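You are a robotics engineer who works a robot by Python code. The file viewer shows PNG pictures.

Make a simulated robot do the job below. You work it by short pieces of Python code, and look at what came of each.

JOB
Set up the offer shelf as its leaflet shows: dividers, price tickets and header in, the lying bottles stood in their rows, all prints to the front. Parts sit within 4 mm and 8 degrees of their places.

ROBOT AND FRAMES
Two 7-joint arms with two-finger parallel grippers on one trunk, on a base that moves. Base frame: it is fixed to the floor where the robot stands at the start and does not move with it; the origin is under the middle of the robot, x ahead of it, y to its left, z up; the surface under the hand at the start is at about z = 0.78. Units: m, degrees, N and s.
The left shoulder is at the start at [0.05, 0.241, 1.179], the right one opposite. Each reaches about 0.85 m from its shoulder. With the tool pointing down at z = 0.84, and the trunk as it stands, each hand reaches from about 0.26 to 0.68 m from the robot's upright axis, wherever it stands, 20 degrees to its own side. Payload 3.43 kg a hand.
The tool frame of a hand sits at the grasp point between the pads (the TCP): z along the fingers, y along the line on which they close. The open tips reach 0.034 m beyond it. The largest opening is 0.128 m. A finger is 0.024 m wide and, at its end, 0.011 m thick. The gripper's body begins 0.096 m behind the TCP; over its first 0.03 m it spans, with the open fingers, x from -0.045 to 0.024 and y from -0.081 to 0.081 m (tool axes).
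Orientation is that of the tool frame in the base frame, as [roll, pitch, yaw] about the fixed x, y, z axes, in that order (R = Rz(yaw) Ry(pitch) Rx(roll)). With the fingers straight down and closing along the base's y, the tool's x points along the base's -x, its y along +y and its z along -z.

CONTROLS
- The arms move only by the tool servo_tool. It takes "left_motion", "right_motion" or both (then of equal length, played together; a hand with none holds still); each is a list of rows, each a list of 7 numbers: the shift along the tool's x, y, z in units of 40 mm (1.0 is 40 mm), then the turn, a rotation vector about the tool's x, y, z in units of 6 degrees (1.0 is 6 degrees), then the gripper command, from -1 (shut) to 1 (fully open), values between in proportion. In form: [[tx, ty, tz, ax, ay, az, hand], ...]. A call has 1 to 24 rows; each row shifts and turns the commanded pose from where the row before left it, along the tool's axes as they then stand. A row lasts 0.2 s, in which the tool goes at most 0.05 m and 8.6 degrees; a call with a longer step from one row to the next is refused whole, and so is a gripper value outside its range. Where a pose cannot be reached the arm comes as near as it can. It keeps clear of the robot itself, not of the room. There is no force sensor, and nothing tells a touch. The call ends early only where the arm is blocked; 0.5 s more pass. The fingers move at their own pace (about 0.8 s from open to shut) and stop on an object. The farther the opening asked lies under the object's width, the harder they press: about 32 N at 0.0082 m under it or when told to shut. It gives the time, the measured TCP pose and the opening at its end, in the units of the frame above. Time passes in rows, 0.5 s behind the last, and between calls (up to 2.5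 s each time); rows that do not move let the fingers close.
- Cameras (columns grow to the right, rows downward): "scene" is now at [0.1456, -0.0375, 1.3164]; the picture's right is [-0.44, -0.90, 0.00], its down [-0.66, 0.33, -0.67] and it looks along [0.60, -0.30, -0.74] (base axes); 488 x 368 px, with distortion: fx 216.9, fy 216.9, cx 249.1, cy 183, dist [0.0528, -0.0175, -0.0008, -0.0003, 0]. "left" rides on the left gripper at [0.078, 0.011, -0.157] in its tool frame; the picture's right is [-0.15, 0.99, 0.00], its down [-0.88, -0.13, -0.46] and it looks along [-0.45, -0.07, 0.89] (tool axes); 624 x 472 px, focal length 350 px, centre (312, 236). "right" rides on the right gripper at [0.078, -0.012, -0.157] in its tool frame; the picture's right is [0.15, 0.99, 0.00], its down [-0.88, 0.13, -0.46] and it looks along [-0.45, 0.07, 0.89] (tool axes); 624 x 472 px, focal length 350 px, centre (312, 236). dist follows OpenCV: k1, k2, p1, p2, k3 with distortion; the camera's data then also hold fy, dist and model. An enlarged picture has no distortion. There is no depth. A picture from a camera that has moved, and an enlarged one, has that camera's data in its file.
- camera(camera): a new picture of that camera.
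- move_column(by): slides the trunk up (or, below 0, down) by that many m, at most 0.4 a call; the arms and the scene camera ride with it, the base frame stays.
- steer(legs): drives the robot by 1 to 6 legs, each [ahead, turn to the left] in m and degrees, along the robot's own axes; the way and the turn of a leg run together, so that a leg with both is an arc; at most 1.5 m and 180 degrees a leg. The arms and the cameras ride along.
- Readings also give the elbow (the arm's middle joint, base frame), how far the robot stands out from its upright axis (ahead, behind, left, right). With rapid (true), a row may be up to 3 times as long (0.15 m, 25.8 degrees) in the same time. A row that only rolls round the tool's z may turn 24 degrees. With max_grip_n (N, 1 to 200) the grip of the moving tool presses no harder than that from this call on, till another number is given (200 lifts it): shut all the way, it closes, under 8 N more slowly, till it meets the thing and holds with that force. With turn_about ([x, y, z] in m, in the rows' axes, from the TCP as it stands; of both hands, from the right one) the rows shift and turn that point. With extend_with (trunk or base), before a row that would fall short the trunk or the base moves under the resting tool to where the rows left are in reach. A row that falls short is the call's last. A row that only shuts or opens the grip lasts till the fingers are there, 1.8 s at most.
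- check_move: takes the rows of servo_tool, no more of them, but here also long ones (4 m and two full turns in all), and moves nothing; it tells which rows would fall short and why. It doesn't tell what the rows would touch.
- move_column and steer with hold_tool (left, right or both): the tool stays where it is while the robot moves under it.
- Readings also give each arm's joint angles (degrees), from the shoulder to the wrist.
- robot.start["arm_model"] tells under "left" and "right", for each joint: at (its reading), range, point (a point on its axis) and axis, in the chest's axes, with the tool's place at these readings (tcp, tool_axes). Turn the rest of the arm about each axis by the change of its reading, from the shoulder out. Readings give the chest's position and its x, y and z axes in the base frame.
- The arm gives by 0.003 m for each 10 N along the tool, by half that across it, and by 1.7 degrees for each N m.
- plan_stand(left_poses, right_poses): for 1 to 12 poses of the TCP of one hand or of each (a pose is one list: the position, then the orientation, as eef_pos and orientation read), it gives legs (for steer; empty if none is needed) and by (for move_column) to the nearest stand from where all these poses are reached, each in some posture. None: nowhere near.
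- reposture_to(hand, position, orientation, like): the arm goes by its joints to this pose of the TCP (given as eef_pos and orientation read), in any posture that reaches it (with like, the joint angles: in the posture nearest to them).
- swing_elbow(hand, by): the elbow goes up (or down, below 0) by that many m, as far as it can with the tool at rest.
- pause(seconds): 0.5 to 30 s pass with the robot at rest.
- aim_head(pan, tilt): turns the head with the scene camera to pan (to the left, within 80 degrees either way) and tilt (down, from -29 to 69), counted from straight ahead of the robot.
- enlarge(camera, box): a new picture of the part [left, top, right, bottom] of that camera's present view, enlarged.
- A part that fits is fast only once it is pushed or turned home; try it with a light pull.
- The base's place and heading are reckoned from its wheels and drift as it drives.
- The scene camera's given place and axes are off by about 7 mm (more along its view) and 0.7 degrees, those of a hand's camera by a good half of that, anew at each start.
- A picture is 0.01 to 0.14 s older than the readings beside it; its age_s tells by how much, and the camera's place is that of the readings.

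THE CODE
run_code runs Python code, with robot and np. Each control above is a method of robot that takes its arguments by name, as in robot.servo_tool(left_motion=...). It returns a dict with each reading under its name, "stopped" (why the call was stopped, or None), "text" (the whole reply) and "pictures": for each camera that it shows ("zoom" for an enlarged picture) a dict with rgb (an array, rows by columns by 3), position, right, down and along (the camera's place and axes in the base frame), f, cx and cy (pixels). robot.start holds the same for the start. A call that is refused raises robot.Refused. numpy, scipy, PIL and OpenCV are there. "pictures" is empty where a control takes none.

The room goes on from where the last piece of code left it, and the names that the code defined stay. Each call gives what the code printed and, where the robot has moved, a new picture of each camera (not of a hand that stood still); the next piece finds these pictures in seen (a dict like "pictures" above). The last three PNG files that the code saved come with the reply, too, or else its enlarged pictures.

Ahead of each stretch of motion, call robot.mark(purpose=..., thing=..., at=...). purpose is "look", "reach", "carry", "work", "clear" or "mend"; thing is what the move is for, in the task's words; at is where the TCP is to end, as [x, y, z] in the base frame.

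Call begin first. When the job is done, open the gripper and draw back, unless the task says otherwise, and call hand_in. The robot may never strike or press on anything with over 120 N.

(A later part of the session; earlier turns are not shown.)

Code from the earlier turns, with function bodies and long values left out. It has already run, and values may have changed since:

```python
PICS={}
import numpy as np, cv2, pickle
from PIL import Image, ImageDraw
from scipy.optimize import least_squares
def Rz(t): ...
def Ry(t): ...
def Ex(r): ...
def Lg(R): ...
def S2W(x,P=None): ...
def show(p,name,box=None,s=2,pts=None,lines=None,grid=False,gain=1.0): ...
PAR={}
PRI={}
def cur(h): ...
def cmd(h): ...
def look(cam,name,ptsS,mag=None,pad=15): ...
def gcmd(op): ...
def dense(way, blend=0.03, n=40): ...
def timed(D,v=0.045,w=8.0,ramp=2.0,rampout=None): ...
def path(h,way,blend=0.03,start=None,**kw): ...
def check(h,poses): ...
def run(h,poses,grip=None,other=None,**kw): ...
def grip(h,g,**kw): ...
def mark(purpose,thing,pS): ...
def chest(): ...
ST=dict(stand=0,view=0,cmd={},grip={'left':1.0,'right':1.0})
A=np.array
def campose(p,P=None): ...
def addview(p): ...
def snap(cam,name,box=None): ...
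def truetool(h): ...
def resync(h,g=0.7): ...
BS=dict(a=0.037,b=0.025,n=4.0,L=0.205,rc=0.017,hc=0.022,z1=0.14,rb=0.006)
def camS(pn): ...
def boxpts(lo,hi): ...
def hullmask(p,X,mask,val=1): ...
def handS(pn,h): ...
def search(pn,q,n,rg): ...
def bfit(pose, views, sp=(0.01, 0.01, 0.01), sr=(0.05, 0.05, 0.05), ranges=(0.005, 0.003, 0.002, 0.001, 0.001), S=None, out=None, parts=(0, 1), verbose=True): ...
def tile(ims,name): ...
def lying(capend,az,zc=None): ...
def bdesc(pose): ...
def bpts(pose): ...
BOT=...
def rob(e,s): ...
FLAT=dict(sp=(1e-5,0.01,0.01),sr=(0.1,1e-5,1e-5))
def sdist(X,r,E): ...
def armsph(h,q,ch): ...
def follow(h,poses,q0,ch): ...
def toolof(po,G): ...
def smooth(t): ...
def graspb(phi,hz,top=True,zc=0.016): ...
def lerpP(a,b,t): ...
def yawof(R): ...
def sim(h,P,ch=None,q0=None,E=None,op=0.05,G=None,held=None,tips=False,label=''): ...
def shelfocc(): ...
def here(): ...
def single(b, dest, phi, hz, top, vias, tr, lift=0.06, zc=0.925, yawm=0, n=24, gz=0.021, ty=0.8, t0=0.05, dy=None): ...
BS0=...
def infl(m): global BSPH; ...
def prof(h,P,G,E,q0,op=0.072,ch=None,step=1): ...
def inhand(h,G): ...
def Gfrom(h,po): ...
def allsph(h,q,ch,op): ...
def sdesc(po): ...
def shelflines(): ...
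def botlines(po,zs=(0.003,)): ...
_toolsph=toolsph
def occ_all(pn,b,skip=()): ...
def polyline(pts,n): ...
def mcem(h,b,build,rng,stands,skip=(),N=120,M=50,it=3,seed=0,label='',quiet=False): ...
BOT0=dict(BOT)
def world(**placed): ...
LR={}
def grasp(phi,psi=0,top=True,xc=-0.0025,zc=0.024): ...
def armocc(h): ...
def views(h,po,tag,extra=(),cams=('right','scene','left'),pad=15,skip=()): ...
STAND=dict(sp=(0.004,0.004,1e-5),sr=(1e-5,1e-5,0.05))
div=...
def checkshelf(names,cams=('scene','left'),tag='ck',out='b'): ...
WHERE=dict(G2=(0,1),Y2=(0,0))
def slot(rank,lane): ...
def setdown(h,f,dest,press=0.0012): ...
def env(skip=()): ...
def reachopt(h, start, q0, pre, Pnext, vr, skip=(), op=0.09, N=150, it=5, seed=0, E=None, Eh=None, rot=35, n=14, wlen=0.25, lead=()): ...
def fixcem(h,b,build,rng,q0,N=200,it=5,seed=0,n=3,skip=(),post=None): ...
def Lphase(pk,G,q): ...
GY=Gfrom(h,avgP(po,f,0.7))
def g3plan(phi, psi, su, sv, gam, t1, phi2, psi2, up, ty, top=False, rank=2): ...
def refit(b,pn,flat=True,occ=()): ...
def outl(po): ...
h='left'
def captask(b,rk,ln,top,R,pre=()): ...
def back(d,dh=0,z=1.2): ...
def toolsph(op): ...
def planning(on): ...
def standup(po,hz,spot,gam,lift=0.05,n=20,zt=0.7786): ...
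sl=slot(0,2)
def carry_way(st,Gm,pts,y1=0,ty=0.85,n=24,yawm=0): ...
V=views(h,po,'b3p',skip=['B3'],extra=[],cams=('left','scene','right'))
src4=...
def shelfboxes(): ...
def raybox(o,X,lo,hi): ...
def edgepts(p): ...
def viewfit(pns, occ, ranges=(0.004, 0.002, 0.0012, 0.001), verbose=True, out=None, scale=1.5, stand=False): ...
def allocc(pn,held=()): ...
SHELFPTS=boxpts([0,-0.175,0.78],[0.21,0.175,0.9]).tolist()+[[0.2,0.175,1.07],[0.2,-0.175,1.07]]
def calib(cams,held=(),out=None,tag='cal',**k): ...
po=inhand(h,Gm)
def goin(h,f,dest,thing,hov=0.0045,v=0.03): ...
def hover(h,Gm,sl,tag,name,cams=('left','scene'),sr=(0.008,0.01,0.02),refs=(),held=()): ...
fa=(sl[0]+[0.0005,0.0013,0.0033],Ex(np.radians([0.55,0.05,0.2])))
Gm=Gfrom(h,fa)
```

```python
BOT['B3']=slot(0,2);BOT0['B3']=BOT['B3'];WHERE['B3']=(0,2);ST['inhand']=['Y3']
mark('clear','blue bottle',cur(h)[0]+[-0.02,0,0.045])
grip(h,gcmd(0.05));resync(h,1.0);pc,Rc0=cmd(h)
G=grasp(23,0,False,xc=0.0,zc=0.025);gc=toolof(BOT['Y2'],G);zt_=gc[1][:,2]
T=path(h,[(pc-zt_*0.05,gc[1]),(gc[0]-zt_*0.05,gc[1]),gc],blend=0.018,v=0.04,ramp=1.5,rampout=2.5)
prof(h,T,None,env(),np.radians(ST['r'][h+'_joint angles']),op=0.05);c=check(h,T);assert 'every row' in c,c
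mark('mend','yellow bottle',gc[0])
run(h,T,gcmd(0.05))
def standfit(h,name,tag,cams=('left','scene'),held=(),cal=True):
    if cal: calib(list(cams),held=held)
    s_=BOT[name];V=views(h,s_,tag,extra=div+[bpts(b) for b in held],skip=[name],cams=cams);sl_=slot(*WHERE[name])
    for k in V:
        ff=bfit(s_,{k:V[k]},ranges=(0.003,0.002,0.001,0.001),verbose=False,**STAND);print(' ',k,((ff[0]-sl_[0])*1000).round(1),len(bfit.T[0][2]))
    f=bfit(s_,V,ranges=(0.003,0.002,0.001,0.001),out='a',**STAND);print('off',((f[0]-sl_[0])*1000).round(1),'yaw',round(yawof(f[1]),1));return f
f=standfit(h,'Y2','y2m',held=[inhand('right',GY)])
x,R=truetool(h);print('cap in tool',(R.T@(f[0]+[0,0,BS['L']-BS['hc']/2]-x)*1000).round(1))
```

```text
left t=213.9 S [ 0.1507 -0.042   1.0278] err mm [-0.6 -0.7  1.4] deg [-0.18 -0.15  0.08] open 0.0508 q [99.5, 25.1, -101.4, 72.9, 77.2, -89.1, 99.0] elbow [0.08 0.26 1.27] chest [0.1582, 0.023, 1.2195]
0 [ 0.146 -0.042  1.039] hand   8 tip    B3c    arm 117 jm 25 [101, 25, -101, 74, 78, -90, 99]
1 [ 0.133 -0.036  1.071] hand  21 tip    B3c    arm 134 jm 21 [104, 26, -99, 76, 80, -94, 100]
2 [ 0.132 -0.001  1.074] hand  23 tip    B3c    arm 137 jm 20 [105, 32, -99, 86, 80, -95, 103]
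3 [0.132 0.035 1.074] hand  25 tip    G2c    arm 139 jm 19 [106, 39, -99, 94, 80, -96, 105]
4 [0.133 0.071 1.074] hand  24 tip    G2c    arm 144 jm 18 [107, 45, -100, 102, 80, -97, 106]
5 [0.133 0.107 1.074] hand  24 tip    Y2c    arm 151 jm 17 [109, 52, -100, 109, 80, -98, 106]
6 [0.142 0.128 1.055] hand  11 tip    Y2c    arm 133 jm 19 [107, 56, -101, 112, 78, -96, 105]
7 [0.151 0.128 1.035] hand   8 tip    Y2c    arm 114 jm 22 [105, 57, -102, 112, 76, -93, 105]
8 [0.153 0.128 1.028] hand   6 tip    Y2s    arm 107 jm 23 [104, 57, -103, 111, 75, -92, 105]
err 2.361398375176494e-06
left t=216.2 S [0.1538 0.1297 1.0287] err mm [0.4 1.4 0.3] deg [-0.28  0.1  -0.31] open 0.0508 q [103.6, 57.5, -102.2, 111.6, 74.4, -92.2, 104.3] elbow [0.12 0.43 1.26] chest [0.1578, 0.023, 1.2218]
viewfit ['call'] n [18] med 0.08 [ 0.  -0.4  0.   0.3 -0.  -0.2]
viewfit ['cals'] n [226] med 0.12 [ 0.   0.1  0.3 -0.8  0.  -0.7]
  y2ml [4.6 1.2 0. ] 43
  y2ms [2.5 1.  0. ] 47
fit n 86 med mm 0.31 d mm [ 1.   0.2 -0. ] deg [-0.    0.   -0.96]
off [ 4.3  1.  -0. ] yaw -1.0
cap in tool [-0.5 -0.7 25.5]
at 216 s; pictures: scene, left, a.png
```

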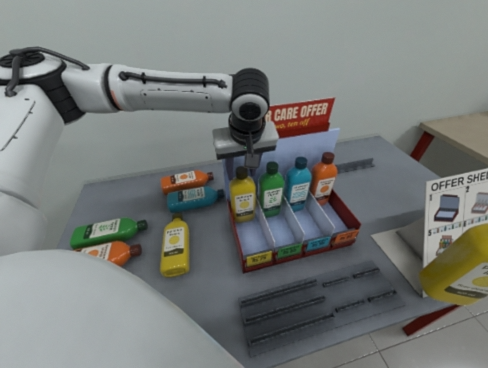

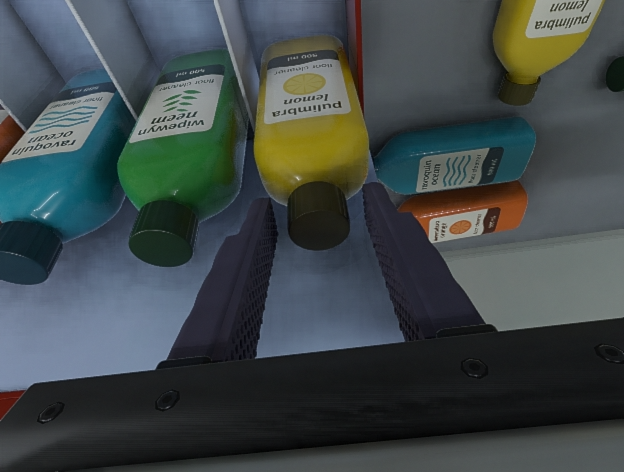

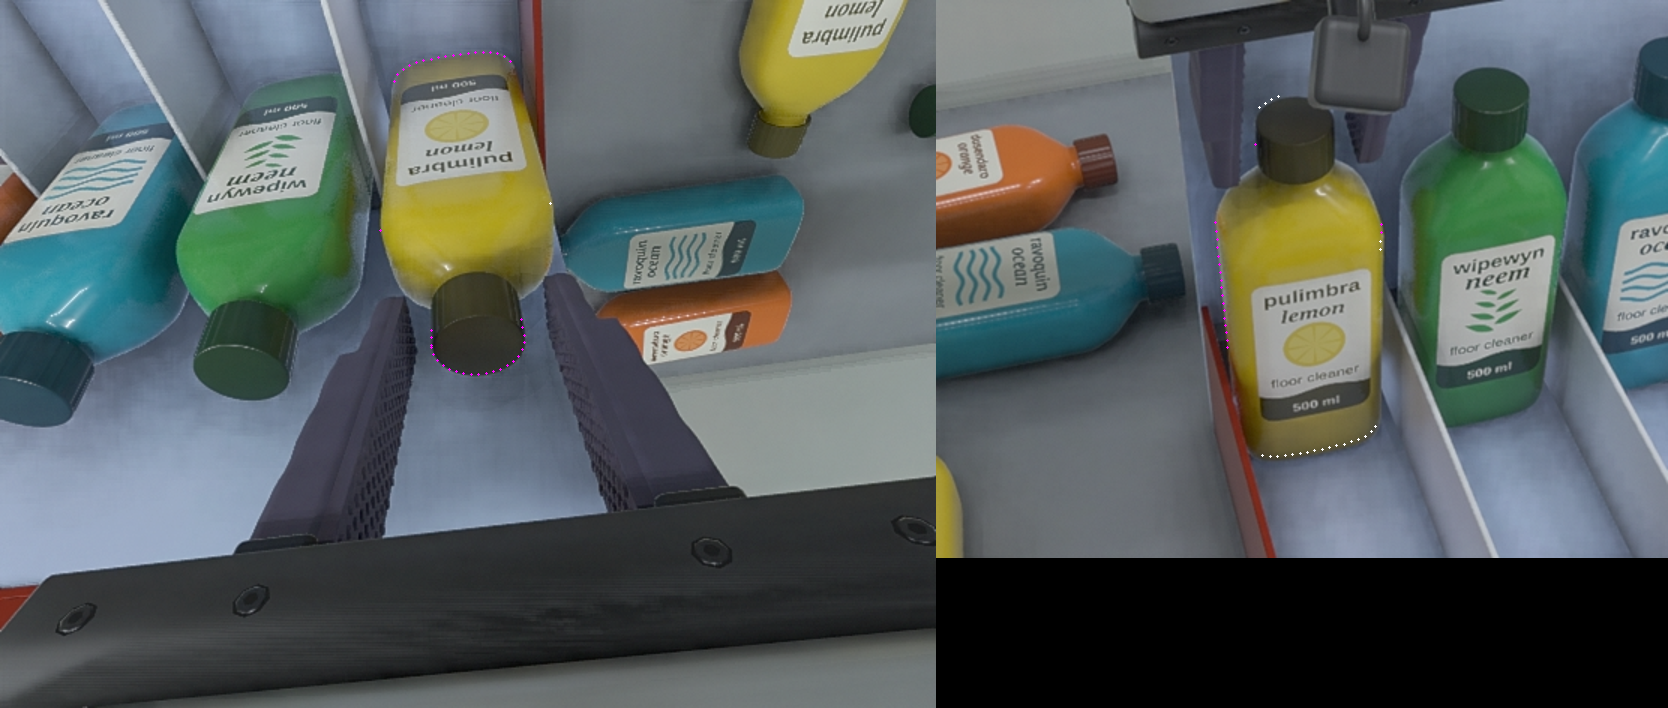

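```python
BOT['Y2']=(slot(0,0)[0]+[0.0035,0.001,0],np.eye(3));resync(h,1.0);pc,Rc0=cmd(h)
run(h,[(pc,Rc0)],-1);op=ST['tool'][h][2];assert 0.027<op<0.036,op
Gm=Gfrom(h,BOT['Y2']);d=A([-0.0034,-0.001,0])
run(h,[(pc+[0,0,0.0045],Rc0),(pc+d+[0,0,0.0045],Rc0),(pc+d+[0,0,0.002],Rc0),(pc+d+[0,0,-0.0003],Rc0)],-1)
ST['inhand']=['Y3','Y2'];f=hover(h,Gm,slot(0,0),'y2n','Y2',held=[inhand('right',GY)])
```

```text
left t=217.3 S [0.1545 0.1295 1.0294] err mm [ 0.7 -0.2  0.7] deg [ 0.18 -0.    0.08] open 0.0324 q [103.6, 57.3, -102.1, 111.4, 74.4, -92.2, 104.3] elbow [0.12 0.42 1.26] chest [0.1579, 0.0231, 1.2218]
left t=218.6 S [0.152  0.1281 1.0279] err mm [ 1.6 -0.6 -0.5] deg [0.09 0.1  0.14] open 0.0324 q [103.4, 57.1, -101.9, 111.7, 74.4, -92.5, 104.9] elbow [0.12 0.42 1.26] chest [0.1577, 0.0232, 1.2219]
viewfit ['call'] n [19] med 0.03 [ 0.  -0.1  0.   0.1  0.  -0. ]
viewfit ['cals'] n [244] med 0.14 [-0.1  0.1  0.2 -0.6  0.2 -0.8]
  y2nl off [ 2.3 -0.  -1. ] cap [ 3.   0.3 -1. ] n 31
  y2ns off [ 0.5  0.3 -1.5] cap [ 1.   0.2 -1.5] n 41
fit n 70 med mm 0.35 d mm [1.8 0.8 0.3] deg [ 0.08  0.19 -0.09]
kin off [ 0.7 -0.9 -1.5] [-0.1   0.1   0.06] 
 bottom [0.162  0.1276 0.8184] rot(u,v,z) deg [-0.01  0.29 -0.03] off mm [ 2.2  0.1 -1.2] cap [ 3.1  0.1 -1.2] sd [0.8 0.4 0.8]
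at 219 s; pictures: scene, left, a.png
```

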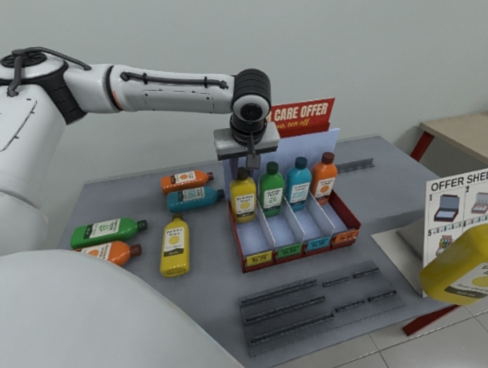

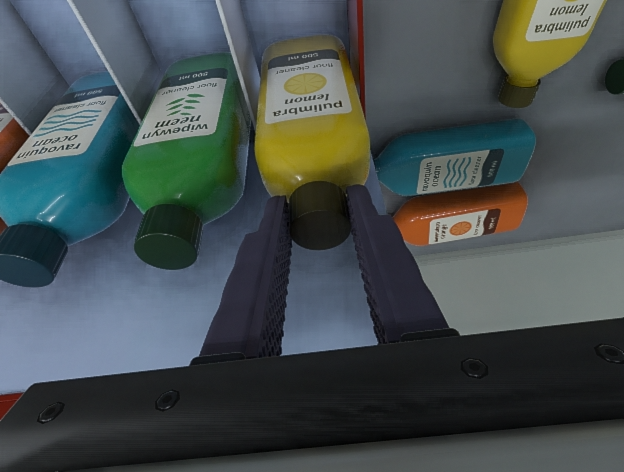

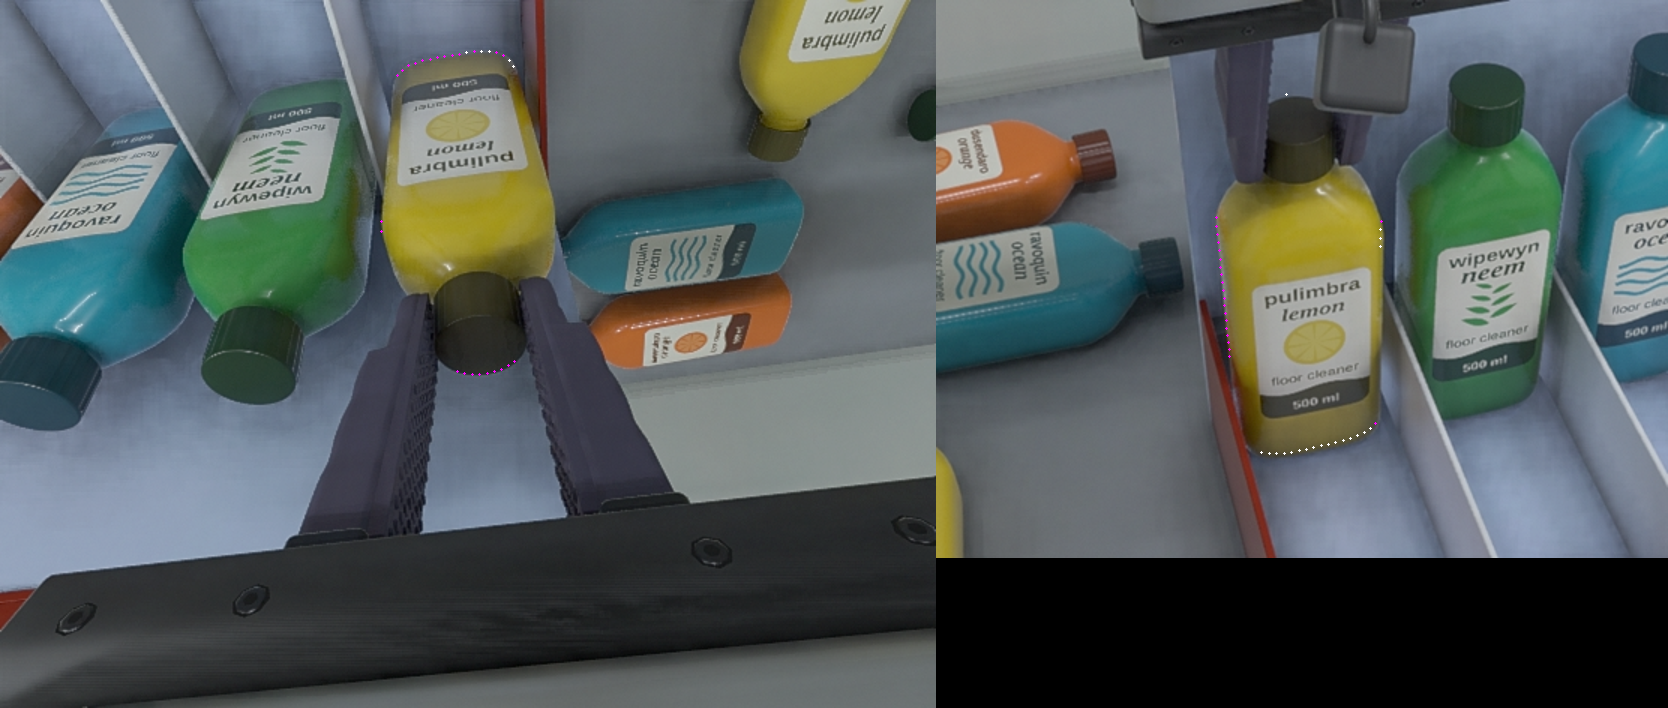

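```python
BOT['Y2']=(slot(0,0)[0]+[0.0013,0,0],np.eye(3));BOT0['Y2']=BOT['Y2'];ST['inhand']=['Y3']
for b in('B2','O2'):
    o=handS('y2ml','left')+[bpts(BOT['Y2'])]+shelfocc()+([bpts(BOT['B2'])] if b=='O2' else [])
    ff=bfit(BOT[b],{'y2ml':o,'s'+b:occ_all('s'+b,b)},**FLAT);print(bdesc(BOT[b]),'\n',bdesc(ff));BOT[b]=BOT0[b]=ff
def bodyplan(b,rk,ln,top=False):
    d=slot(rk,ln)
    def f(phi,hz,tr,lift,yawm,u1,v1,up,ty,z1,up2,t0): return single(b,d,phi,hz,top,[(u1,v1,z1+hz),(d[0][0]-up,0.17),(d[0][0]-up2,d[0][1]+0.03)],tr,lift,yawm=yawm,ty=ty,n=20,t0=t0)
    return f,dict(phi=(28,80),hz=(0.105,0.13),tr=(0.5,1.0),lift=(0.05,0.14),yawm=(-40,70),u1=(0.0,0.3),v1=(0.25,0.42),up=(0.0,0.12),ty=(0.3,1.0),z1=(0.86,0.96),up2=(0.0,0.1),t0=(0.04,0.25))
HS=[here()[0]];infl(0.005);ST['binfl']=0.003
fB2,R_=bodyplan('B2',1,2);R_.update(phi=(68,84),u1=(0.1,0.32))
LR['B2a']=mcem(h,'B2',fB2,R_,HS,N=500,M=200,it=6,label='Y3 later')
world(Y3=(1,0))
LR['B2b']=mcem(h,'B2',fB2,R_,HS,N=500,M=200,it=6,label='Y3 first')
world();planning(0)
```

```text
fit n 203 med mm 0.39 d mm [-0.   0.2  0.1] deg [-0. -0.  0.]
bottom [0.3102 0.3679 0.8039] capend [0.3055 0.1715 0.8039] az -91.4 elev -0.00 
 bottom [0.3104 0.3678 0.8039] capend [0.3057 0.1714 0.8039] az -91.4 elev -0.00
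fit n 114 med mm 0.28 d mm [-0.   0.   0.1] deg [ 0.11 -0.    0.  ]
bottom [0.4057 0.3919 0.8039] capend [0.4185 0.1958 0.8039] az -86.3 elev -0.00 
 bottom [0.4059 0.3918 0.8039] capend [0.4183 0.1957 0.8039] az -86.4 elev -0.00
Y3 later 1.00 21s 
      0 [0.9 0.9 1.6 1.6 0.9] {'phi': 73.044, 'hz': 0.105, 'tr': 1.0, 'lift': 0.14, 'yawm': 5.183, 'u1': 0.214, 'v1': 0.28, 'up': 0.012, 'ty': 0.604, 'z1': 0.905, 'up2': 0.004, 't0': 0.13} [97, 49, -129, 56, 103, -79, -37] [91, -6, -139, 76, 55, -100, 146]
Y3 first 0.89 18s 
      0 [0.8 0.8 0.8 1.6 0.8] {'phi': 72.882, 'hz': 0.109, 'tr': 1.0, 'lift': 0.14, 'yawm': 15.816, 'u1': 0.303, 'v1': 0.392, 'up': 0.064, 'ty': 0.409, 'z1': 0.894, 'up2': 0.038, 't0': 0.174} [96, 48, -128, 55, 103, -79, -37] [93, -8, -141, 77, 58, -98, 147]
at 219 s; pictures: none, as the robot has not moved
```

```python
pB2=dict(LR['B2a'][0][0][2]);pB2.update(phi=74.5,hz=0.107,up=0.02,up2=0.012);P,B=fB2(**pB2);G=graspb(pB2['phi'],pB2['hz'],False,0.021);g=P[1];pre=(g[0]-g[1][:,2]*0.04+[0,0.004,0.022],g[1])
qc=np.radians(ST['r'][h+'_joint angles']);pc,Rc0=cur(h);out=(pc-Rc0[:,2]*0.045,Rc0);qo=follow(h,[out],qc,chest())[0][-1]
W=reachopt(h,out,qo,pre,P[1:],[((0.12,0.22),(0.22,0.36),(1.0,1.1)),((0.25,0.32),(0.27,0.36),(0.93,1.02))],skip=['B2'],op=0.088,N=150,it=6,wlen=0.4,rot=25)
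T1=path(h,[out]+W,blend=[0.015,0.06,0.04],start=(pc,Rc0));q1=prof(h,T1,None,env(),qc,op=0.088)
prof(h,[pre]+P[1:],G,env(['B2']),q1,op=0.075)
```

```text
reach 0.71 [0.8 0.9 1.4 1.7 1.2] rows 15 [  91.   -7. -140.   76.   55. -100.  146.] [[0.13, 0.36, 1.09, 0.58, -25.0, -4.61, 11.41], [0.27, 0.36, 0.94, 0.75, -25.0, 21.88, -5.6]]
0 [0.148 0.128 1.038] hand  14 tip    G2c    arm 117 jm 21 [104, 57, -101, 112, 75, -94, 105]
1 [0.136 0.132 1.066] hand  26 tip    G2c    arm 145 jm 18 [107, 57, -99, 114, 79, -97, 105]
2 [0.134 0.173 1.073] hand  26 tip    Y2c    arm 155 jm 19 [110, 68, -98, 122, 79, -96, 96]
3 [0.134 0.214 1.077] hand  37 tip    Y2c    arm 177 jm 15 [112, 79, -97, 129, 80, -94, 83]
4 [0.133 0.256 1.08 ] hand  69 tip    Y2c    arm 209 jm 11 [114, 91, -96, 133, 83, -93, 69]
5 [0.133 0.298 1.084] hand 100 tip    panel  arm 248 jm 10 [116, 103, -93, 134, 87, -93, 52]
6 [0.136 0.333 1.083] hand 130 tip    panel  arm 281 jm 12 [117, 111, -92, 132, 91, -93, 35]
7 [0.149 0.352 1.071] hand 145 tip    panel  arm 287 jm 18 [117, 115, -93, 126, 94, -92, 20]
8 [0.171 0.357 1.048] hand 146 tip    panel  arm 274 jm 25 [116, 113, -98, 117, 96, -90, 7]
9 [0.194 0.357 1.023] hand 144 tip    panel  arm 260 jm 27 [114, 108, -103, 107, 100, -88, -5]
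10 [0.218 0.358 0.998] hand 122 tip    B2     arm 244 jm 29 [113, 102, -109, 95, 105, -86, -17]
11 [0.242 0.358 0.973] hand  94 tip    B2     arm 201 jm 30 [111, 94, -115, 82, 111, -85, -31]
12 [0.265 0.354 0.947] hand  67 tip    B2     arm 163 jm 26 [107, 84, -121, 68, 119, -85, -44]
13 [0.277 0.334 0.931] hand  53 tip    B2     arm 156 jm 24 [104, 76, -123, 65, 118, -82, -46]
14 [0.285 0.313 0.919] hand  46 tip    B2     arm 148 jm 23 [103, 71, -124, 64, 114, -80, -43]
15 [0.292 0.291 0.908] hand  37 tip    B2     arm 108 jm 21 [101, 64, -126, 63, 110, -78, -41]
16 [0.3   0.27  0.896] hand  28 tip    B2     arm  72 jm 20 [99, 58, -127, 61, 106, -77, -38]
17 [0.306 0.254 0.888] hand  19 body   panel  arm  50 jm 18 [97, 52, -129, 58, 104, -77, -37]
18 [0.307 0.249 0.885] hand  14 body   panel  arm  43 jm 18 [96, 50, -129, 57, 104, -77, -37]
err 6.213040291201869e-06
0 [0.307 0.249 0.885] hand  14 body   panel  held  31 O2     tilt 90 arm  43 jm 18 [96, 50, -129, 57, 104, -77, -37]
1 [0.308 0.255 0.824] hand   2 finger O2     held  -0 table  tilt 90 arm  36 jm 19 [87, 47, -128, 51, 105, -70, -39]
2 [0.308 0.255 0.857] hand  13 tip    O2     held  24 O2     tilt 90 arm  37 jm 18 [93, 50, -129, 55, 104, -74, -38]
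3 [0.308 0.255 0.889] hand  18 body   panel  held  33 O2     tilt 90 arm  47 jm 18 [98, 52, -129, 58, 103, -77, -37]
4 [0.308 0.255 0.921] hand  18 body   panel  held  58 O2     tilt 90 arm  48 jm 18 [102, 53, -129, 60, 103, -81, -36]
5 [0.308 0.256 0.954] hand  24 body   panel  held  80 panel  tilt 88 arm  58 jm 18 [106, 54, -129, 60, 104, -85, -32]
6 [0.291 0.261 0.977] hand  22 body   panel  held  72 panel  tilt 85 arm  68 jm 18 [112, 59, -129, 67, 104, -86, -20]
7 [0.266 0.267 0.996] hand  29 body   panel  held  61 panel  tilt 81 arm  85 jm 18 [119, 67, -129, 79, 103, -87, -3]
8 [0.239 0.274 1.015] hand  48 body   panel  held  57 panel  tilt 76 arm 111 jm 18 [126, 76, -129, 91, 99, -88, 17]
9 [0.211 0.28  1.033] hand  55 finger panel  held  58 panel  tilt 69 arm 141 jm 20 [133, 84, -127, 105, 92, -90, 39]
10 [0.184 0.26  1.036] hand  39 tip    panel  held  40 panel  tilt 62 arm 141 jm 20 [133, 84, -127, 116, 85, -88, 64]
11 [0.156 0.238 1.039] hand  32 tip    panel  held  25 panel  tilt 55 arm 141 jm 19 [132, 79, -128, 125, 79, -89, 89]
12 [0.129 0.217 1.042] hand  25 tip    Y2c    held  23 panel  tilt 47 arm 158 jm 13 [130, 68, -128, 131, 75, -91, 112]
13 [0.102 0.195 1.044] hand  16 tip    Y2c    held  23 Y2c    tilt 40 arm 194 jm 10 [127, 55, -127, 134, 73, -94, 130]
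14 [0.075 0.175 1.046] hand  38 tip    Y2c    held  32 Y2c    tilt 32 arm 217 jm  8 [123, 43, -126, 136, 73, -99, 143]
15 [0.068 0.145 1.046] hand  45 tip    Y2c    held  32 tray   tilt 25 arm 207 jm 12 [120, 32, -126, 132, 71, -102, 149]
16 [0.068 0.113 1.044] hand  45 tip    G2c    held  29 tray   tilt 18 arm 194 jm 10 [116, 23, -127, 126, 68, -105, 152]
17 [0.068 0.081 1.042] hand  43 tip    G2c    held  28 tray   tilt 12 arm 183 jm  8 [114, 16, -128, 119, 66, -107, 152]
18 [0.069 0.049 1.04 ] hand  47 tip    G2c    held  27 tray   tilt  7 arm 180 jm  7 [111, 10, -130, 112, 64, -108, 151]
19 [0.07  0.017 1.039] hand  43 tip    B3c    held  24 G2     tilt  3 arm 182 jm  7 [109, 4, -131, 104, 62, -108, 149]
20 [ 0.071 -0.015  1.037] hand  41 tip    G2c    held  19 G2     tilt  1 arm 187 jm  8 [107, 0, -132, 95, 61, -107, 145]
21 [ 0.08  -0.043  1.022] hand  35 tip    O3s    held  10 B3     tilt  0 arm 173 jm 10 [103, -3, -134, 86, 59, -105, 142]
22 [ 0.083 -0.042  0.932] hand  17 tip    tray   held -64 tray   tilt  0 arm 121 jm  8 [91, -7, -139, 76, 55, -101, 146]
err 1.4562939528197209e-05
at 219 s; pictures: none, as the robot has not moved
```

```python
pre=(g[0]-g[1][:,2]*0.03+[0,0.014,0.032],g[1])
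W2=[(A([0.14,0.31,1.07]),W[0][1]),(A([0.27,0.325,0.95]),lerpP(W[1],pre,0.3)[1]),pre]
T1=path(h,[out]+W2,blend=[0.015,0.07,0.05],start=(pc,Rc0));q1=sim(h,T1[2:],q0=follow(h,T1[:2],qc,chest())[0][-1],op=0.088,tips=True)
sim(h,[pre]+P[1:-1],q0=q1,op=0.075,E=env(['B2']),label='on');c=check(h,T1);assert 'every row' in c,c
mark('clear','yellow bottle',out[0])
grip(h,gcmd(0.05));resync(h,1.0)
mark('reach','blue bottle',pre[0])
run(h,T1,[gcmd(0.05)]*5+[gcmd(0.088)]*(len(T1)-5))
snap('left','b2r');look('scene','b2s',bpts(BOT['B2']),pad=10)
V={'b2r':handS('b2r','left'),'b2s':handS('b2s','left')+armocc(h)+shelfocc()+[bpts(BOT['Y1'])]}
f=bfit(BOT['B2'],{'b2r':V['b2r']},out='a',**FLAT);print(bdesc(BOT['B2']),'\n',bdesc(f))
calib(['scene'],held=[inhand('right',GY)]);checkshelf(['Y2','G2','B3','O3'],cams=('scene',))
```

```text
n 16 err 0.0000 q [92, 54, -119, 59, 96, -80, -36] {'arm': (0.0454, ('wrist', 'panel', 15)), 'hand': (0.0214, ('body', 'panel', 15)), 'self': (0.1885, 2), 'jm': (12.1173, (4, 3)), 'ext': (0.0605, 15)}
on n 22 err 0.0000 q [100, 0, -129, 86, 53, -109, 139] {'arm': (0.036, ('wrist', 'panel', 1)), 'hand': (0.0024, ('finger', 'O2', 1)), 'self': (0.0713, 15), 'jm': (1.1459, (6, 18)), 'ext': (0.0428, 1)}
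left t=219.3 S [0.1509 0.1277 1.0269] err mm [ 0.5 -1.  -1.5] deg [0.18 0.1  0.08] open 0.0505 q [103.3, 57.0, -102.0, 111.7, 74.3, -92.4, 104.9] elbow [0.12 0.42 1.26] chest [0.1578, 0.023, 1.2218]
left t=223.4 S [0.3088 0.2619 0.8865] err mm [1.3 0.6 1.4] deg [-0.3   0.01 -0.03] open 0.0886 q [92.7, 55.0, -118.2, 59.7, 95.6, -80.7, -36.2] elbow [0.12 0.41 1.22] chest [0.1589, 0.0235, 1.2197]
fit n 117 med mm 0.24 d mm [-0.  -0.1  0.2] deg [-0.62  0.   -0.  ]
bottom [0.3104 0.3678 0.8039] capend [0.3057 0.1714 0.8039] az -91.4 elev -0.00 
 bottom [0.3092 0.3677 0.8039] capend [0.3067 0.1712 0.8039] az -90.7 elev -0.00
viewfit ['cals'] n [262] med 0.14 [-0.1  0.   0.3 -0.8  0.3 -0.7]
scene Y2 [-0.6  0.5] yaw -0.6 sd [0.5 0.3]
scene G2 [-0.1  0.5] yaw 0.1 sd [0.5 0.4]
scene B3 [-0.7 -0.4] yaw -0.9 sd [0.7 0.5]
scene O3 [-0.1  0.9] yaw -0.5 sd [0.6 0.6]
at 223 s; pictures: scene, left, a.png, b.png
```

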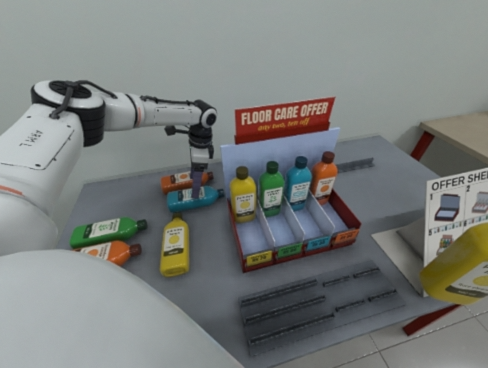

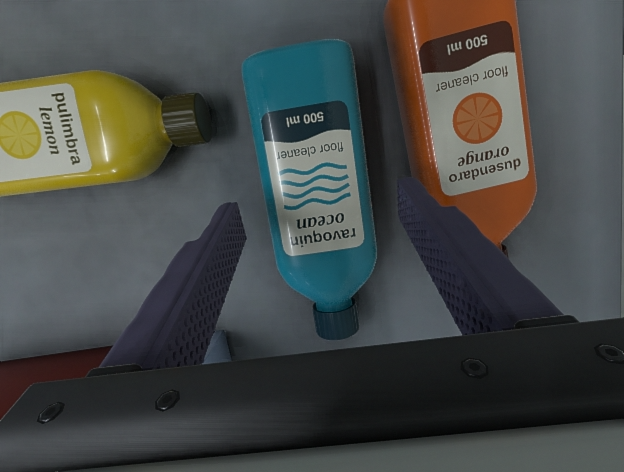

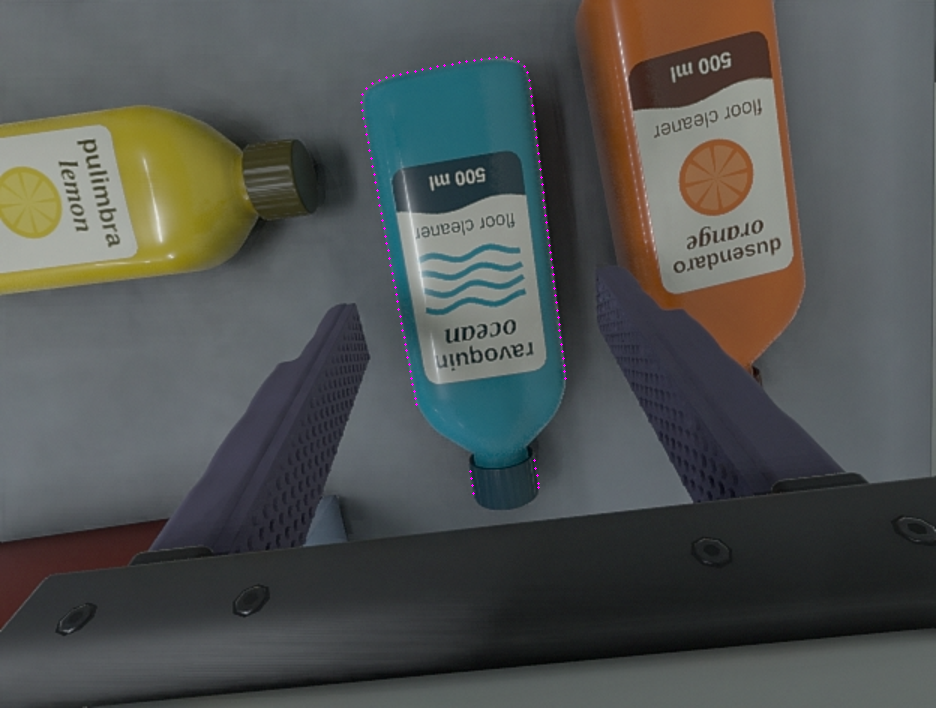

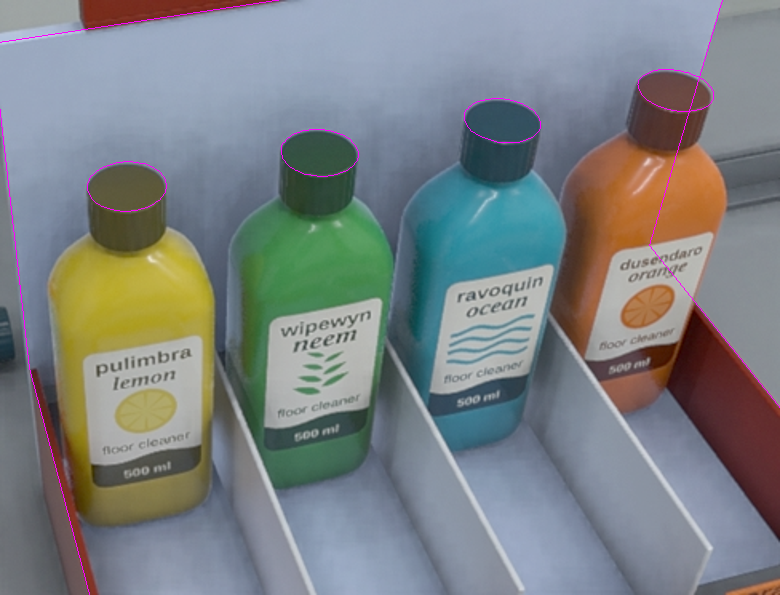

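```python
BOT['Y2']=BOT0['Y2']=slot(0,0);BOT['B2']=BOT0['B2']=lying((0.3066,0.1712),-90.8,0.8039)
fB2,R_=bodyplan('B2',1,2);R_.update(phi=(72,78),hz=(0.105,0.118),u1=(0.1,0.32),lift=(0.06,0.16))
qc=np.radians(ST['r'][h+'_joint angles']);infl(0.006)
def tipsph(on):
    # lets the optimiser see the fingertips too
    global toolsph
    def ts(op):
        S,N=_toolsph(op);S=np.r_[S,[[-0.052,0,-0.155,0.027]]];N=N+['box'];S[[i for i,n in enumerate(N) if n not in('tip','finger')],3]+=ST.get('binfl',0);return S,N
    toolsph=ts
def tipok(f,G_,E,op,n0=4,m=0.018):
    TS,TN=toolsph(op);k=[i for i,n in enumerate(TN) if n in('tip','finger')];TS=TS[k]
    def g(**p):
        P,B=f(**p);X=np.concatenate([TS[:,:3]@R.T+x for x,R in P[n0:-1]]);d=sdist(X,np.tile(TS[:,3],len(P)-n0-1),E).min()
        if d<m: B=list(B);B[3]=(A([0.205,0,0.9]),np.eye(3))
        return P,B
    return g
rr=fixcem(h,'B2',tipok(fB2,None,env(['B2']),0.072),R_,qc,N=400,it=7);infl(0)
pB2=rr[0][2];P,B=fB2(**pB2);G=graspb(pB2['phi'],pB2['hz'],False,0.021);prof(h,P,G,env(['B2']),qc)
```

```text
B2 0.93 [0.8 0.9 2.2 1.7 0.9] {'phi': 73.32, 'hz': 0.106, 'tr': 1.0, 'lift': 0.15, 'yawm': 23.174, 'u1': 0.155, 'v1': 0.25, 'up': 0.019, 'ty': 0.356, 'z1': 0.95, 'up2': 0.002, 't0': 0.25} [91, -6, -138, 76, 54, -101, 145]
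B2 0.92 [0.8 0.9 2.2 1.7 0.9] {'phi': 73.172, 'hz': 0.106, 'tr': 1.0, 'lift': 0.154, 'yawm': 24.495, 'u1': 0.176, 'v1': 0.265, 'up': 0.021, 'ty': 0.391, 'z1': 0.946, 'up2': 0.005, 't0': 0.248} [91, -6, -138, 76, 54, -101, 145]
B2 0.92 [0.8 0.9 2.  1.7 0.9] {'phi': 73.594, 'hz': 0.107, 'tr': 1.0, 'lift': 0.152, 'yawm': 21.336, 'u1': 0.171, 'v1': 0.25, 'up': 0.026, 'ty': 0.35, 'z1': 0.96, 'up2': 0.006, 't0': 0.249} [91, -6, -138, 76, 54, -101, 145]
0 [0.308 0.245 0.893] hand  13 body   panel  held  36 O2     tilt 90 arm  41 jm 29 [92, 51, -118, 56, 96, -83, -36]
1 [0.308 0.255 0.824] hand   4 finger O2     held  -0 table  tilt 90 arm  36 jm 29 [83, 48, -118, 50, 98, -75, -37]
2 [0.308 0.255 0.857] hand  15 tip    O2     held  25 O2     tilt 90 arm  37 jm 29 [88, 51, -118, 55, 97, -78, -36]
3 [0.308 0.255 0.89 ] hand  17 body   panel  held  35 O2     tilt 90 arm  45 jm 29 [93, 53, -118, 58, 96, -82, -36]
4 [0.308 0.255 0.923] hand  17 body   panel  held  60 O2     tilt 90 arm  45 jm 29 [97, 54, -118, 60, 95, -86, -35]
5 [0.308 0.255 0.956] hand  18 body   panel  held  75 panel  tilt 90 arm  46 jm 25 [101, 55, -118, 61, 95, -90, -36]
6 [0.295 0.254 0.982] hand  13 body   panel  held  63 panel  tilt 90 arm  44 jm 21 [105, 57, -118, 66, 95, -94, -33]
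7 [0.272 0.255 1.001] hand  37 body   panel  held  66 panel  tilt 89 arm  84 jm 16 [106, 58, -116, 62, 105, -99, 8]
8 [0.245 0.257 1.019] hand  44 tip    panel  held  40 panel  tilt 86 arm 120 jm 22 [112, 71, -115, 76, 109, -93, 65]
9 [0.215 0.255 1.038] hand  28 finger panel  held  34 Y2     tilt 81 arm 121 jm 21 [118, 75, -115, 90, 104, -94, 80]
10 [0.186 0.252 1.056] hand  22 finger panel  held  39 Y2     tilt 74 arm 132 jm 19 [122, 77, -114, 102, 99, -96, 94]
11 [0.156 0.249 1.075] hand  33 finger panel  held  51 panel  tilt 67 arm 146 jm 15 [125, 76, -113, 112, 95, -100, 107]
12 [0.131 0.227 1.07 ] hand  39 tip    panel  held  40 Y2     tilt 58 arm 143 jm 16 [124, 69, -114, 119, 91, -99, 120]
13 [0.107 0.201 1.061] hand  25 tip    Y2c    held  32 Y2s    tilt 49 arm 160 jm 15 [122, 59, -116, 123, 87, -100, 133]
14 [0.083 0.176 1.052] hand  24 tip    Y2c    held  26 Y2c    tilt 41 arm 190 jm 13 [119, 47, -117, 124, 85, -102, 144]
15 [0.073 0.147 1.047] hand  31 tip    Y2c    held  28 Y2c    tilt 32 arm 188 jm 10 [116, 35, -119, 121, 82, -105, 150]
16 [0.073 0.114 1.045] hand  38 tip    G2c    held  28 Y2c    tilt 23 arm 184 jm  8 [114, 26, -121, 117, 77, -107, 151]
17 [0.074 0.082 1.043] hand  32 tip    G2c    held  26 G2c    tilt 16 arm 174 jm  6 [112, 18, -124, 112, 72, -109, 150]
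18 [0.076 0.051 1.04 ] hand  36 tip    G2c    held  23 G2     tilt  9 arm 172 jm  6 [111, 12, -127, 108, 67, -109, 149]
19 [0.078 0.02  1.039] hand  35 tip    G2c    held  16 G2     tilt  4 arm 175 jm  8 [109, 8, -130, 105, 61, -107, 146]
20 [ 0.081 -0.013  1.037] hand  32 tip    G2c    held  10 G2     tilt  1 arm 178 jm  8 [107, 2, -131, 96, 60, -107, 143]
21 [ 0.08  -0.043  1.022] hand  35 tip    B3s    held  10 B3     tilt  0 arm 174 jm 10 [103, -2, -132, 87, 58, -105, 141]
22 [ 0.083 -0.042  0.932] hand  16 tip    tray   held -64 tray   tilt  0 arm 122 jm  9 [91, -6, -138, 76, 54, -101, 145]
err 1.776422887904703e-05
at 223 s; pictures: none, as the robot has not moved
```

```python
pB2=dict(pB2);pB2.update(phi=74,hz=0.107);G=graspb(74,0.107,False,0.021);g=toolof(BOT['B2'],G);resync(h,1.0)
T=path(h,[(g[0]-g[1][:,2]*0.015+[0,0.002,0.008],g[1]),g],blend=0.01,v=0.026)
mark('reach','blue bottle',g[0])
run(h,T+[g],[gcmd(0.086)]*len(T)+[-1]);op=ST['tool'][h][2];assert 0.066<op<0.074,op
Gm=Gfrom(h,BOT['B2']);print(Gm[0]-G[0],np.degrees(Lg(Gm[1]@G[1].T)));Gm=(A([Gm[0][0],0,Gm[0][2]]),Gm[1]);resync(h,1.0)
def bodyway(po,hz,pts,tr,ty,t0,yawm,n=60,y1=0):
    cm=A([0,0,hz]);c0=po[0]+po[1]@cm;dy=(y1-yawof(po[1]@Ry(-np.pi/2))+180)%360-180;out=[]
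    for p,f in polyline([c0]+pts,n):
        t=smooth((f-t0)/(tr-t0));y=dy*smooth((f-t0)/(ty-t0))+yawm*np.sin(np.pi*np.clip((f-t0)/(0.9-t0),0,1))**2;R=Rz(np.radians(y))@po[1]@Ry(-np.pi/2*t);out.append((p-R@cm,R))
    return out
sl=slot(1,2);hz=0.107
for ty,yawm,t0,v1 in[(0.42,25,0.2,0.275),(0.5,25,0.18,0.28),(0.45,35,0.2,0.29)]:
    Bw=bodyway(BOT['B2'],hz,[[0.308,0.268,0.95],[0.16,v1,1.05],[0.083,0.175,1.034],[0.09,-0.01,1.03],[0.097,-0.0425,1.015]],1.0,ty,t0,yawm)
    T=timed(dense([cmd(h)]+[toolof(b,Gm) for b in Bw],blend=0,n=2),v=0.042,w=8,rampout=2.5);sim(h,T,op=0.072,E=env(['B2']),G=Gm,held=(3,len(T)-3),tips=True);sim(h,T[4:],q0=follow(h,T[:4],np.radians(ST['r'][h+'_joint angles']),chest())[0][-1],op=0.072,E=env(['B2']),tips=True)
```

```text
left t=225.8 S [0.3071 0.2553 0.8234] err mm [-0.6  0.3 -0.7] deg [ 0.3  -0.   -0.09] open 0.0699 q [84.0, 48.7, -119.1, 50.9, 98.4, -74.5, -37.3] elbow [0.12 0.38 1.18] chest [0.1582, 0.0227, 1.2182]
[ 0.0007 -0.0006 -0.0003] [0.0901 0.3    0.0002]
 n 31 err 0.0000 q [102, -2, -131, 87, 57, -107, 140] {'arm': (0.0362, ('wrist', 'panel', 0)), 'hand': (0.0092, ('finger', 'O2', 0)), 'self': (0.0905, 24), 'jm': (4.655, (6, 27)), 'ext': (0.0457, 0), 'held': (0.0261, ('G2', 27))}
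 n 27 err 0.0000 q [102, -2, -131, 87, 57, -107, 140] {'arm': (0.0561, ('wrist', 'hdr', 0)), 'hand': (0.0195, ('body', 'panel', 1)), 'self': (0.0905, 20), 'jm': (4.655, (6, 23)), 'ext': (0.0724, 0)}
 n 31 err 0.0000 q [102, -1, -130, 87, 56, -107, 140] {'arm': (0.0362, ('wrist', 'panel', 0)), 'hand': (0.009, ('finger', 'O2', 0)), 'self': (0.0877, 24), 'jm': (3.7108, (6, 26)), 'ext': (0.0456, 0), 'held': (0.0256, ('G2', 27))}
 n 27 err 0.0000 q [102, -1, -130, 87, 56, -107, 140] {'arm': (0.059, ('wrist', 'hdr', 0)), 'hand': (0.0207, ('body', 'panel', 1)), 'self': (0.0877, 20), 'jm': (3.7108, (6, 22)), 'ext': (0.0707, 0)}
 n 33 err 0.0000 q [102, -2, -131, 87, 57, -106, 141] {'arm': (0.0362, ('wrist', 'panel', 0)), 'hand': (0.0092, ('finger', 'O2', 0)), 'self': (0.0995, 26), 'jm': (4.7892, (6, 28)), 'ext': (0.0457, 0), 'held': (0.0259, ('G2', 29))}
 n 29 err 0.0000 q [102, -2, -131, 87, 57, -106, 141] {'arm': (0.0546, ('wrist', 'hdr', 0)), 'hand': (0.0192, ('body', 'panel', 1)), 'self': (0.0995, 22), 'jm': (4.7892, (6, 24)), 'ext': (0.0761, 0)}
at 226 s; pictures: scene, left
```

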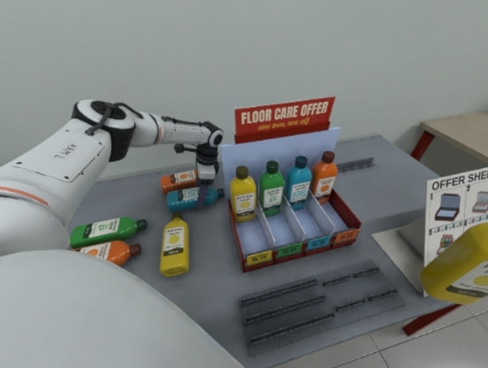

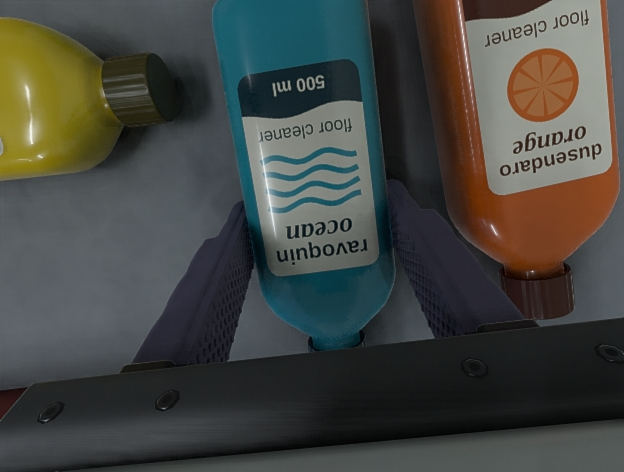

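```python
def armarm(h,P,q0=None,op=0.072,qo=None,ch=None,Go=None):
    ch=ch or chest();o='left' if h=='right' else 'right';q0=np.radians(ST['r'][h+'_joint angles']) if q0 is None else q0;qo=np.radians(ST['r'][o+'_joint angles']) if qo is None else qo
    So,No=allsph(o,qo,ch,ST['tool'][o][2]);qs,em=follow(h,P,q0,ch);best=(9,)
    if Go is not None:
        _,_,x,R,_=armsph(o,qo,ch);Rb=R@Go[1].T;So=np.r_[So,np.c_[BS0[:,:3]@Rb.T+x-Rb@Go[0],BS0[:,3]]];No=No+['bottle']*len(BS0)
    for i,q in enumerate(qs):
        S,N=allsph(h,q,ch,op);d=np.linalg.norm(S[:,None,:3]-So[None,:,:3],axis=-1)-S[:,3,None]-So[None,:,3];a,b=np.unravel_index(d.argmin(),d.shape);best=min(best,(round(float(d[a,b]),3),N[a],No[b],i))
    return best
for ty,yawm,t0,v1 in[(0.45,15,0.19,0.28),(0.5,8,0.19,0.28),(0.42,0,0.19,0.28)]:
    Bw=bodyway(BOT['B2'],hz,[[0.308,0.268,0.95],[0.16,v1,1.05],[0.083,0.175,1.034],[0.09,-0.01,1.03],[0.097,-0.0425,1.015]],1.0,ty,t0,yawm);Pw=[toolof(b,Gm) for b in Bw]
    Ta=timed(dense([cmd(h)]+Pw[:12],blend=0,n=2),v=0.042,w=8,rampout=1.5);Tb=timed(dense(Pw[11:],blend=0,n=2),v=0.044,w=8.3,ramp=1.5,rampout=2.5)
    qa=follow(h,Ta,np.radians(ST['r'][h+'_joint angles']),chest())[0][-1];sim(h,Tb,q0=qa,op=0.072,E=env(['B2']),G=Gm,held=(0,len(Tb)-3),tips=True)
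    print(len(Ta),len(Tb),armarm(h,Tb+[toolof(sl,Gm)],q0=qa,Go=GY))
print(inhand('right',GY)[0])
```

```text
n 25 err 0.0000 q [101, -1, -129, 87, 55, -108, 140] {'arm': (0.0571, ('wrist', 'hdr', 0)), 'hand': (0.0203, ('body', 'panel', 1)), 'self': (0.0788, 18), 'held': (0.0262, ('tray', 21)), 'jm': (3.0656, (6, 21)), 'ext': (0.0683, 0)}
5 25 (0.025, 'wrist', 'bottle', 24)
 n 24 err 0.0000 q [100, 0, -128, 87, 54, -109, 139] {'arm': (0.056, ('wrist', 'hdr', 0)), 'hand': (0.019, ('body', 'panel', 1)), 'self': (0.0736, 17), 'held': (0.0262, ('tray', 20)), 'jm': (2.0291, (6, 20)), 'ext': (0.0702, 0)}
5 24 (0.025, 'wrist', 'bottle', 23)
 n 24 err 0.0000 q [100, 0, -128, 87, 53, -109, 139] {'arm': (0.0571, ('wrist', 'hdr', 0)), 'hand': (0.0213, ('body', 'panel', 1)), 'self': (0.0703, 17), 'held': (0.0262, ('tray', 20)), 'jm': (1.3195, (6, 20)), 'ext': (0.0676, 0)}
5 24 (0.025, 'wrist', 'bottle', 23)
[-0.2072 -0.1395  0.9754]
at 226 s; pictures: none, as the robot has not moved
```

```python
import inspect,os
print(os.getcwd(), sorted(os.listdir('.'))[:80])
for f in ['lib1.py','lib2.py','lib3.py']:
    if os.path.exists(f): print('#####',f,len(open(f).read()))
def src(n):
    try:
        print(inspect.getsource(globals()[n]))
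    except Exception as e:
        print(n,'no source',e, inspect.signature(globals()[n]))
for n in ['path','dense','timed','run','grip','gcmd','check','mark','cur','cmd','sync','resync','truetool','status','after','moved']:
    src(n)
```

```text
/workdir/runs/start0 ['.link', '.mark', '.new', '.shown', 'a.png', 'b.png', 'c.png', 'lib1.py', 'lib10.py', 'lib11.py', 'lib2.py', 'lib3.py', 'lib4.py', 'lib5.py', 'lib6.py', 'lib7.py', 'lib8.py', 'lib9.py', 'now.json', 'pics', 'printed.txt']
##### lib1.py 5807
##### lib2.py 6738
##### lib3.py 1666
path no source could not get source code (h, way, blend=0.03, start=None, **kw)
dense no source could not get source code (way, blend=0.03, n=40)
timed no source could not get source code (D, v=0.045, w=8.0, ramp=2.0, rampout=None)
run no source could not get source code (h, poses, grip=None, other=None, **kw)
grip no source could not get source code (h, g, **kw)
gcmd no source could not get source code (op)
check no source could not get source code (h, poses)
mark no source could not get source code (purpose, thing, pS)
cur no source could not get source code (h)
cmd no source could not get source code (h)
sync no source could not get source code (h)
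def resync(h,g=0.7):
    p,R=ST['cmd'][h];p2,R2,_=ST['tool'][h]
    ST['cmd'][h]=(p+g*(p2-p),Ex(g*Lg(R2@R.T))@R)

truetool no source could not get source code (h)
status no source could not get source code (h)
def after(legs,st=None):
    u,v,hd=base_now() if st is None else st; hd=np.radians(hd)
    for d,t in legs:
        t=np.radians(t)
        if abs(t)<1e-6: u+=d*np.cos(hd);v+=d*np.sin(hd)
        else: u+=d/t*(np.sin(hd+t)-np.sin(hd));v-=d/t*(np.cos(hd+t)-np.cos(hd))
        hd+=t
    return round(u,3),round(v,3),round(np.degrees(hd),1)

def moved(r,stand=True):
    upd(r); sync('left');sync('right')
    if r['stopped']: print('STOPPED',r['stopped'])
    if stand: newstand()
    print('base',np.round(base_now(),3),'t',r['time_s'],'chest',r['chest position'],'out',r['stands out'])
at 226 s; pictures: none, as the robot has not moved
```

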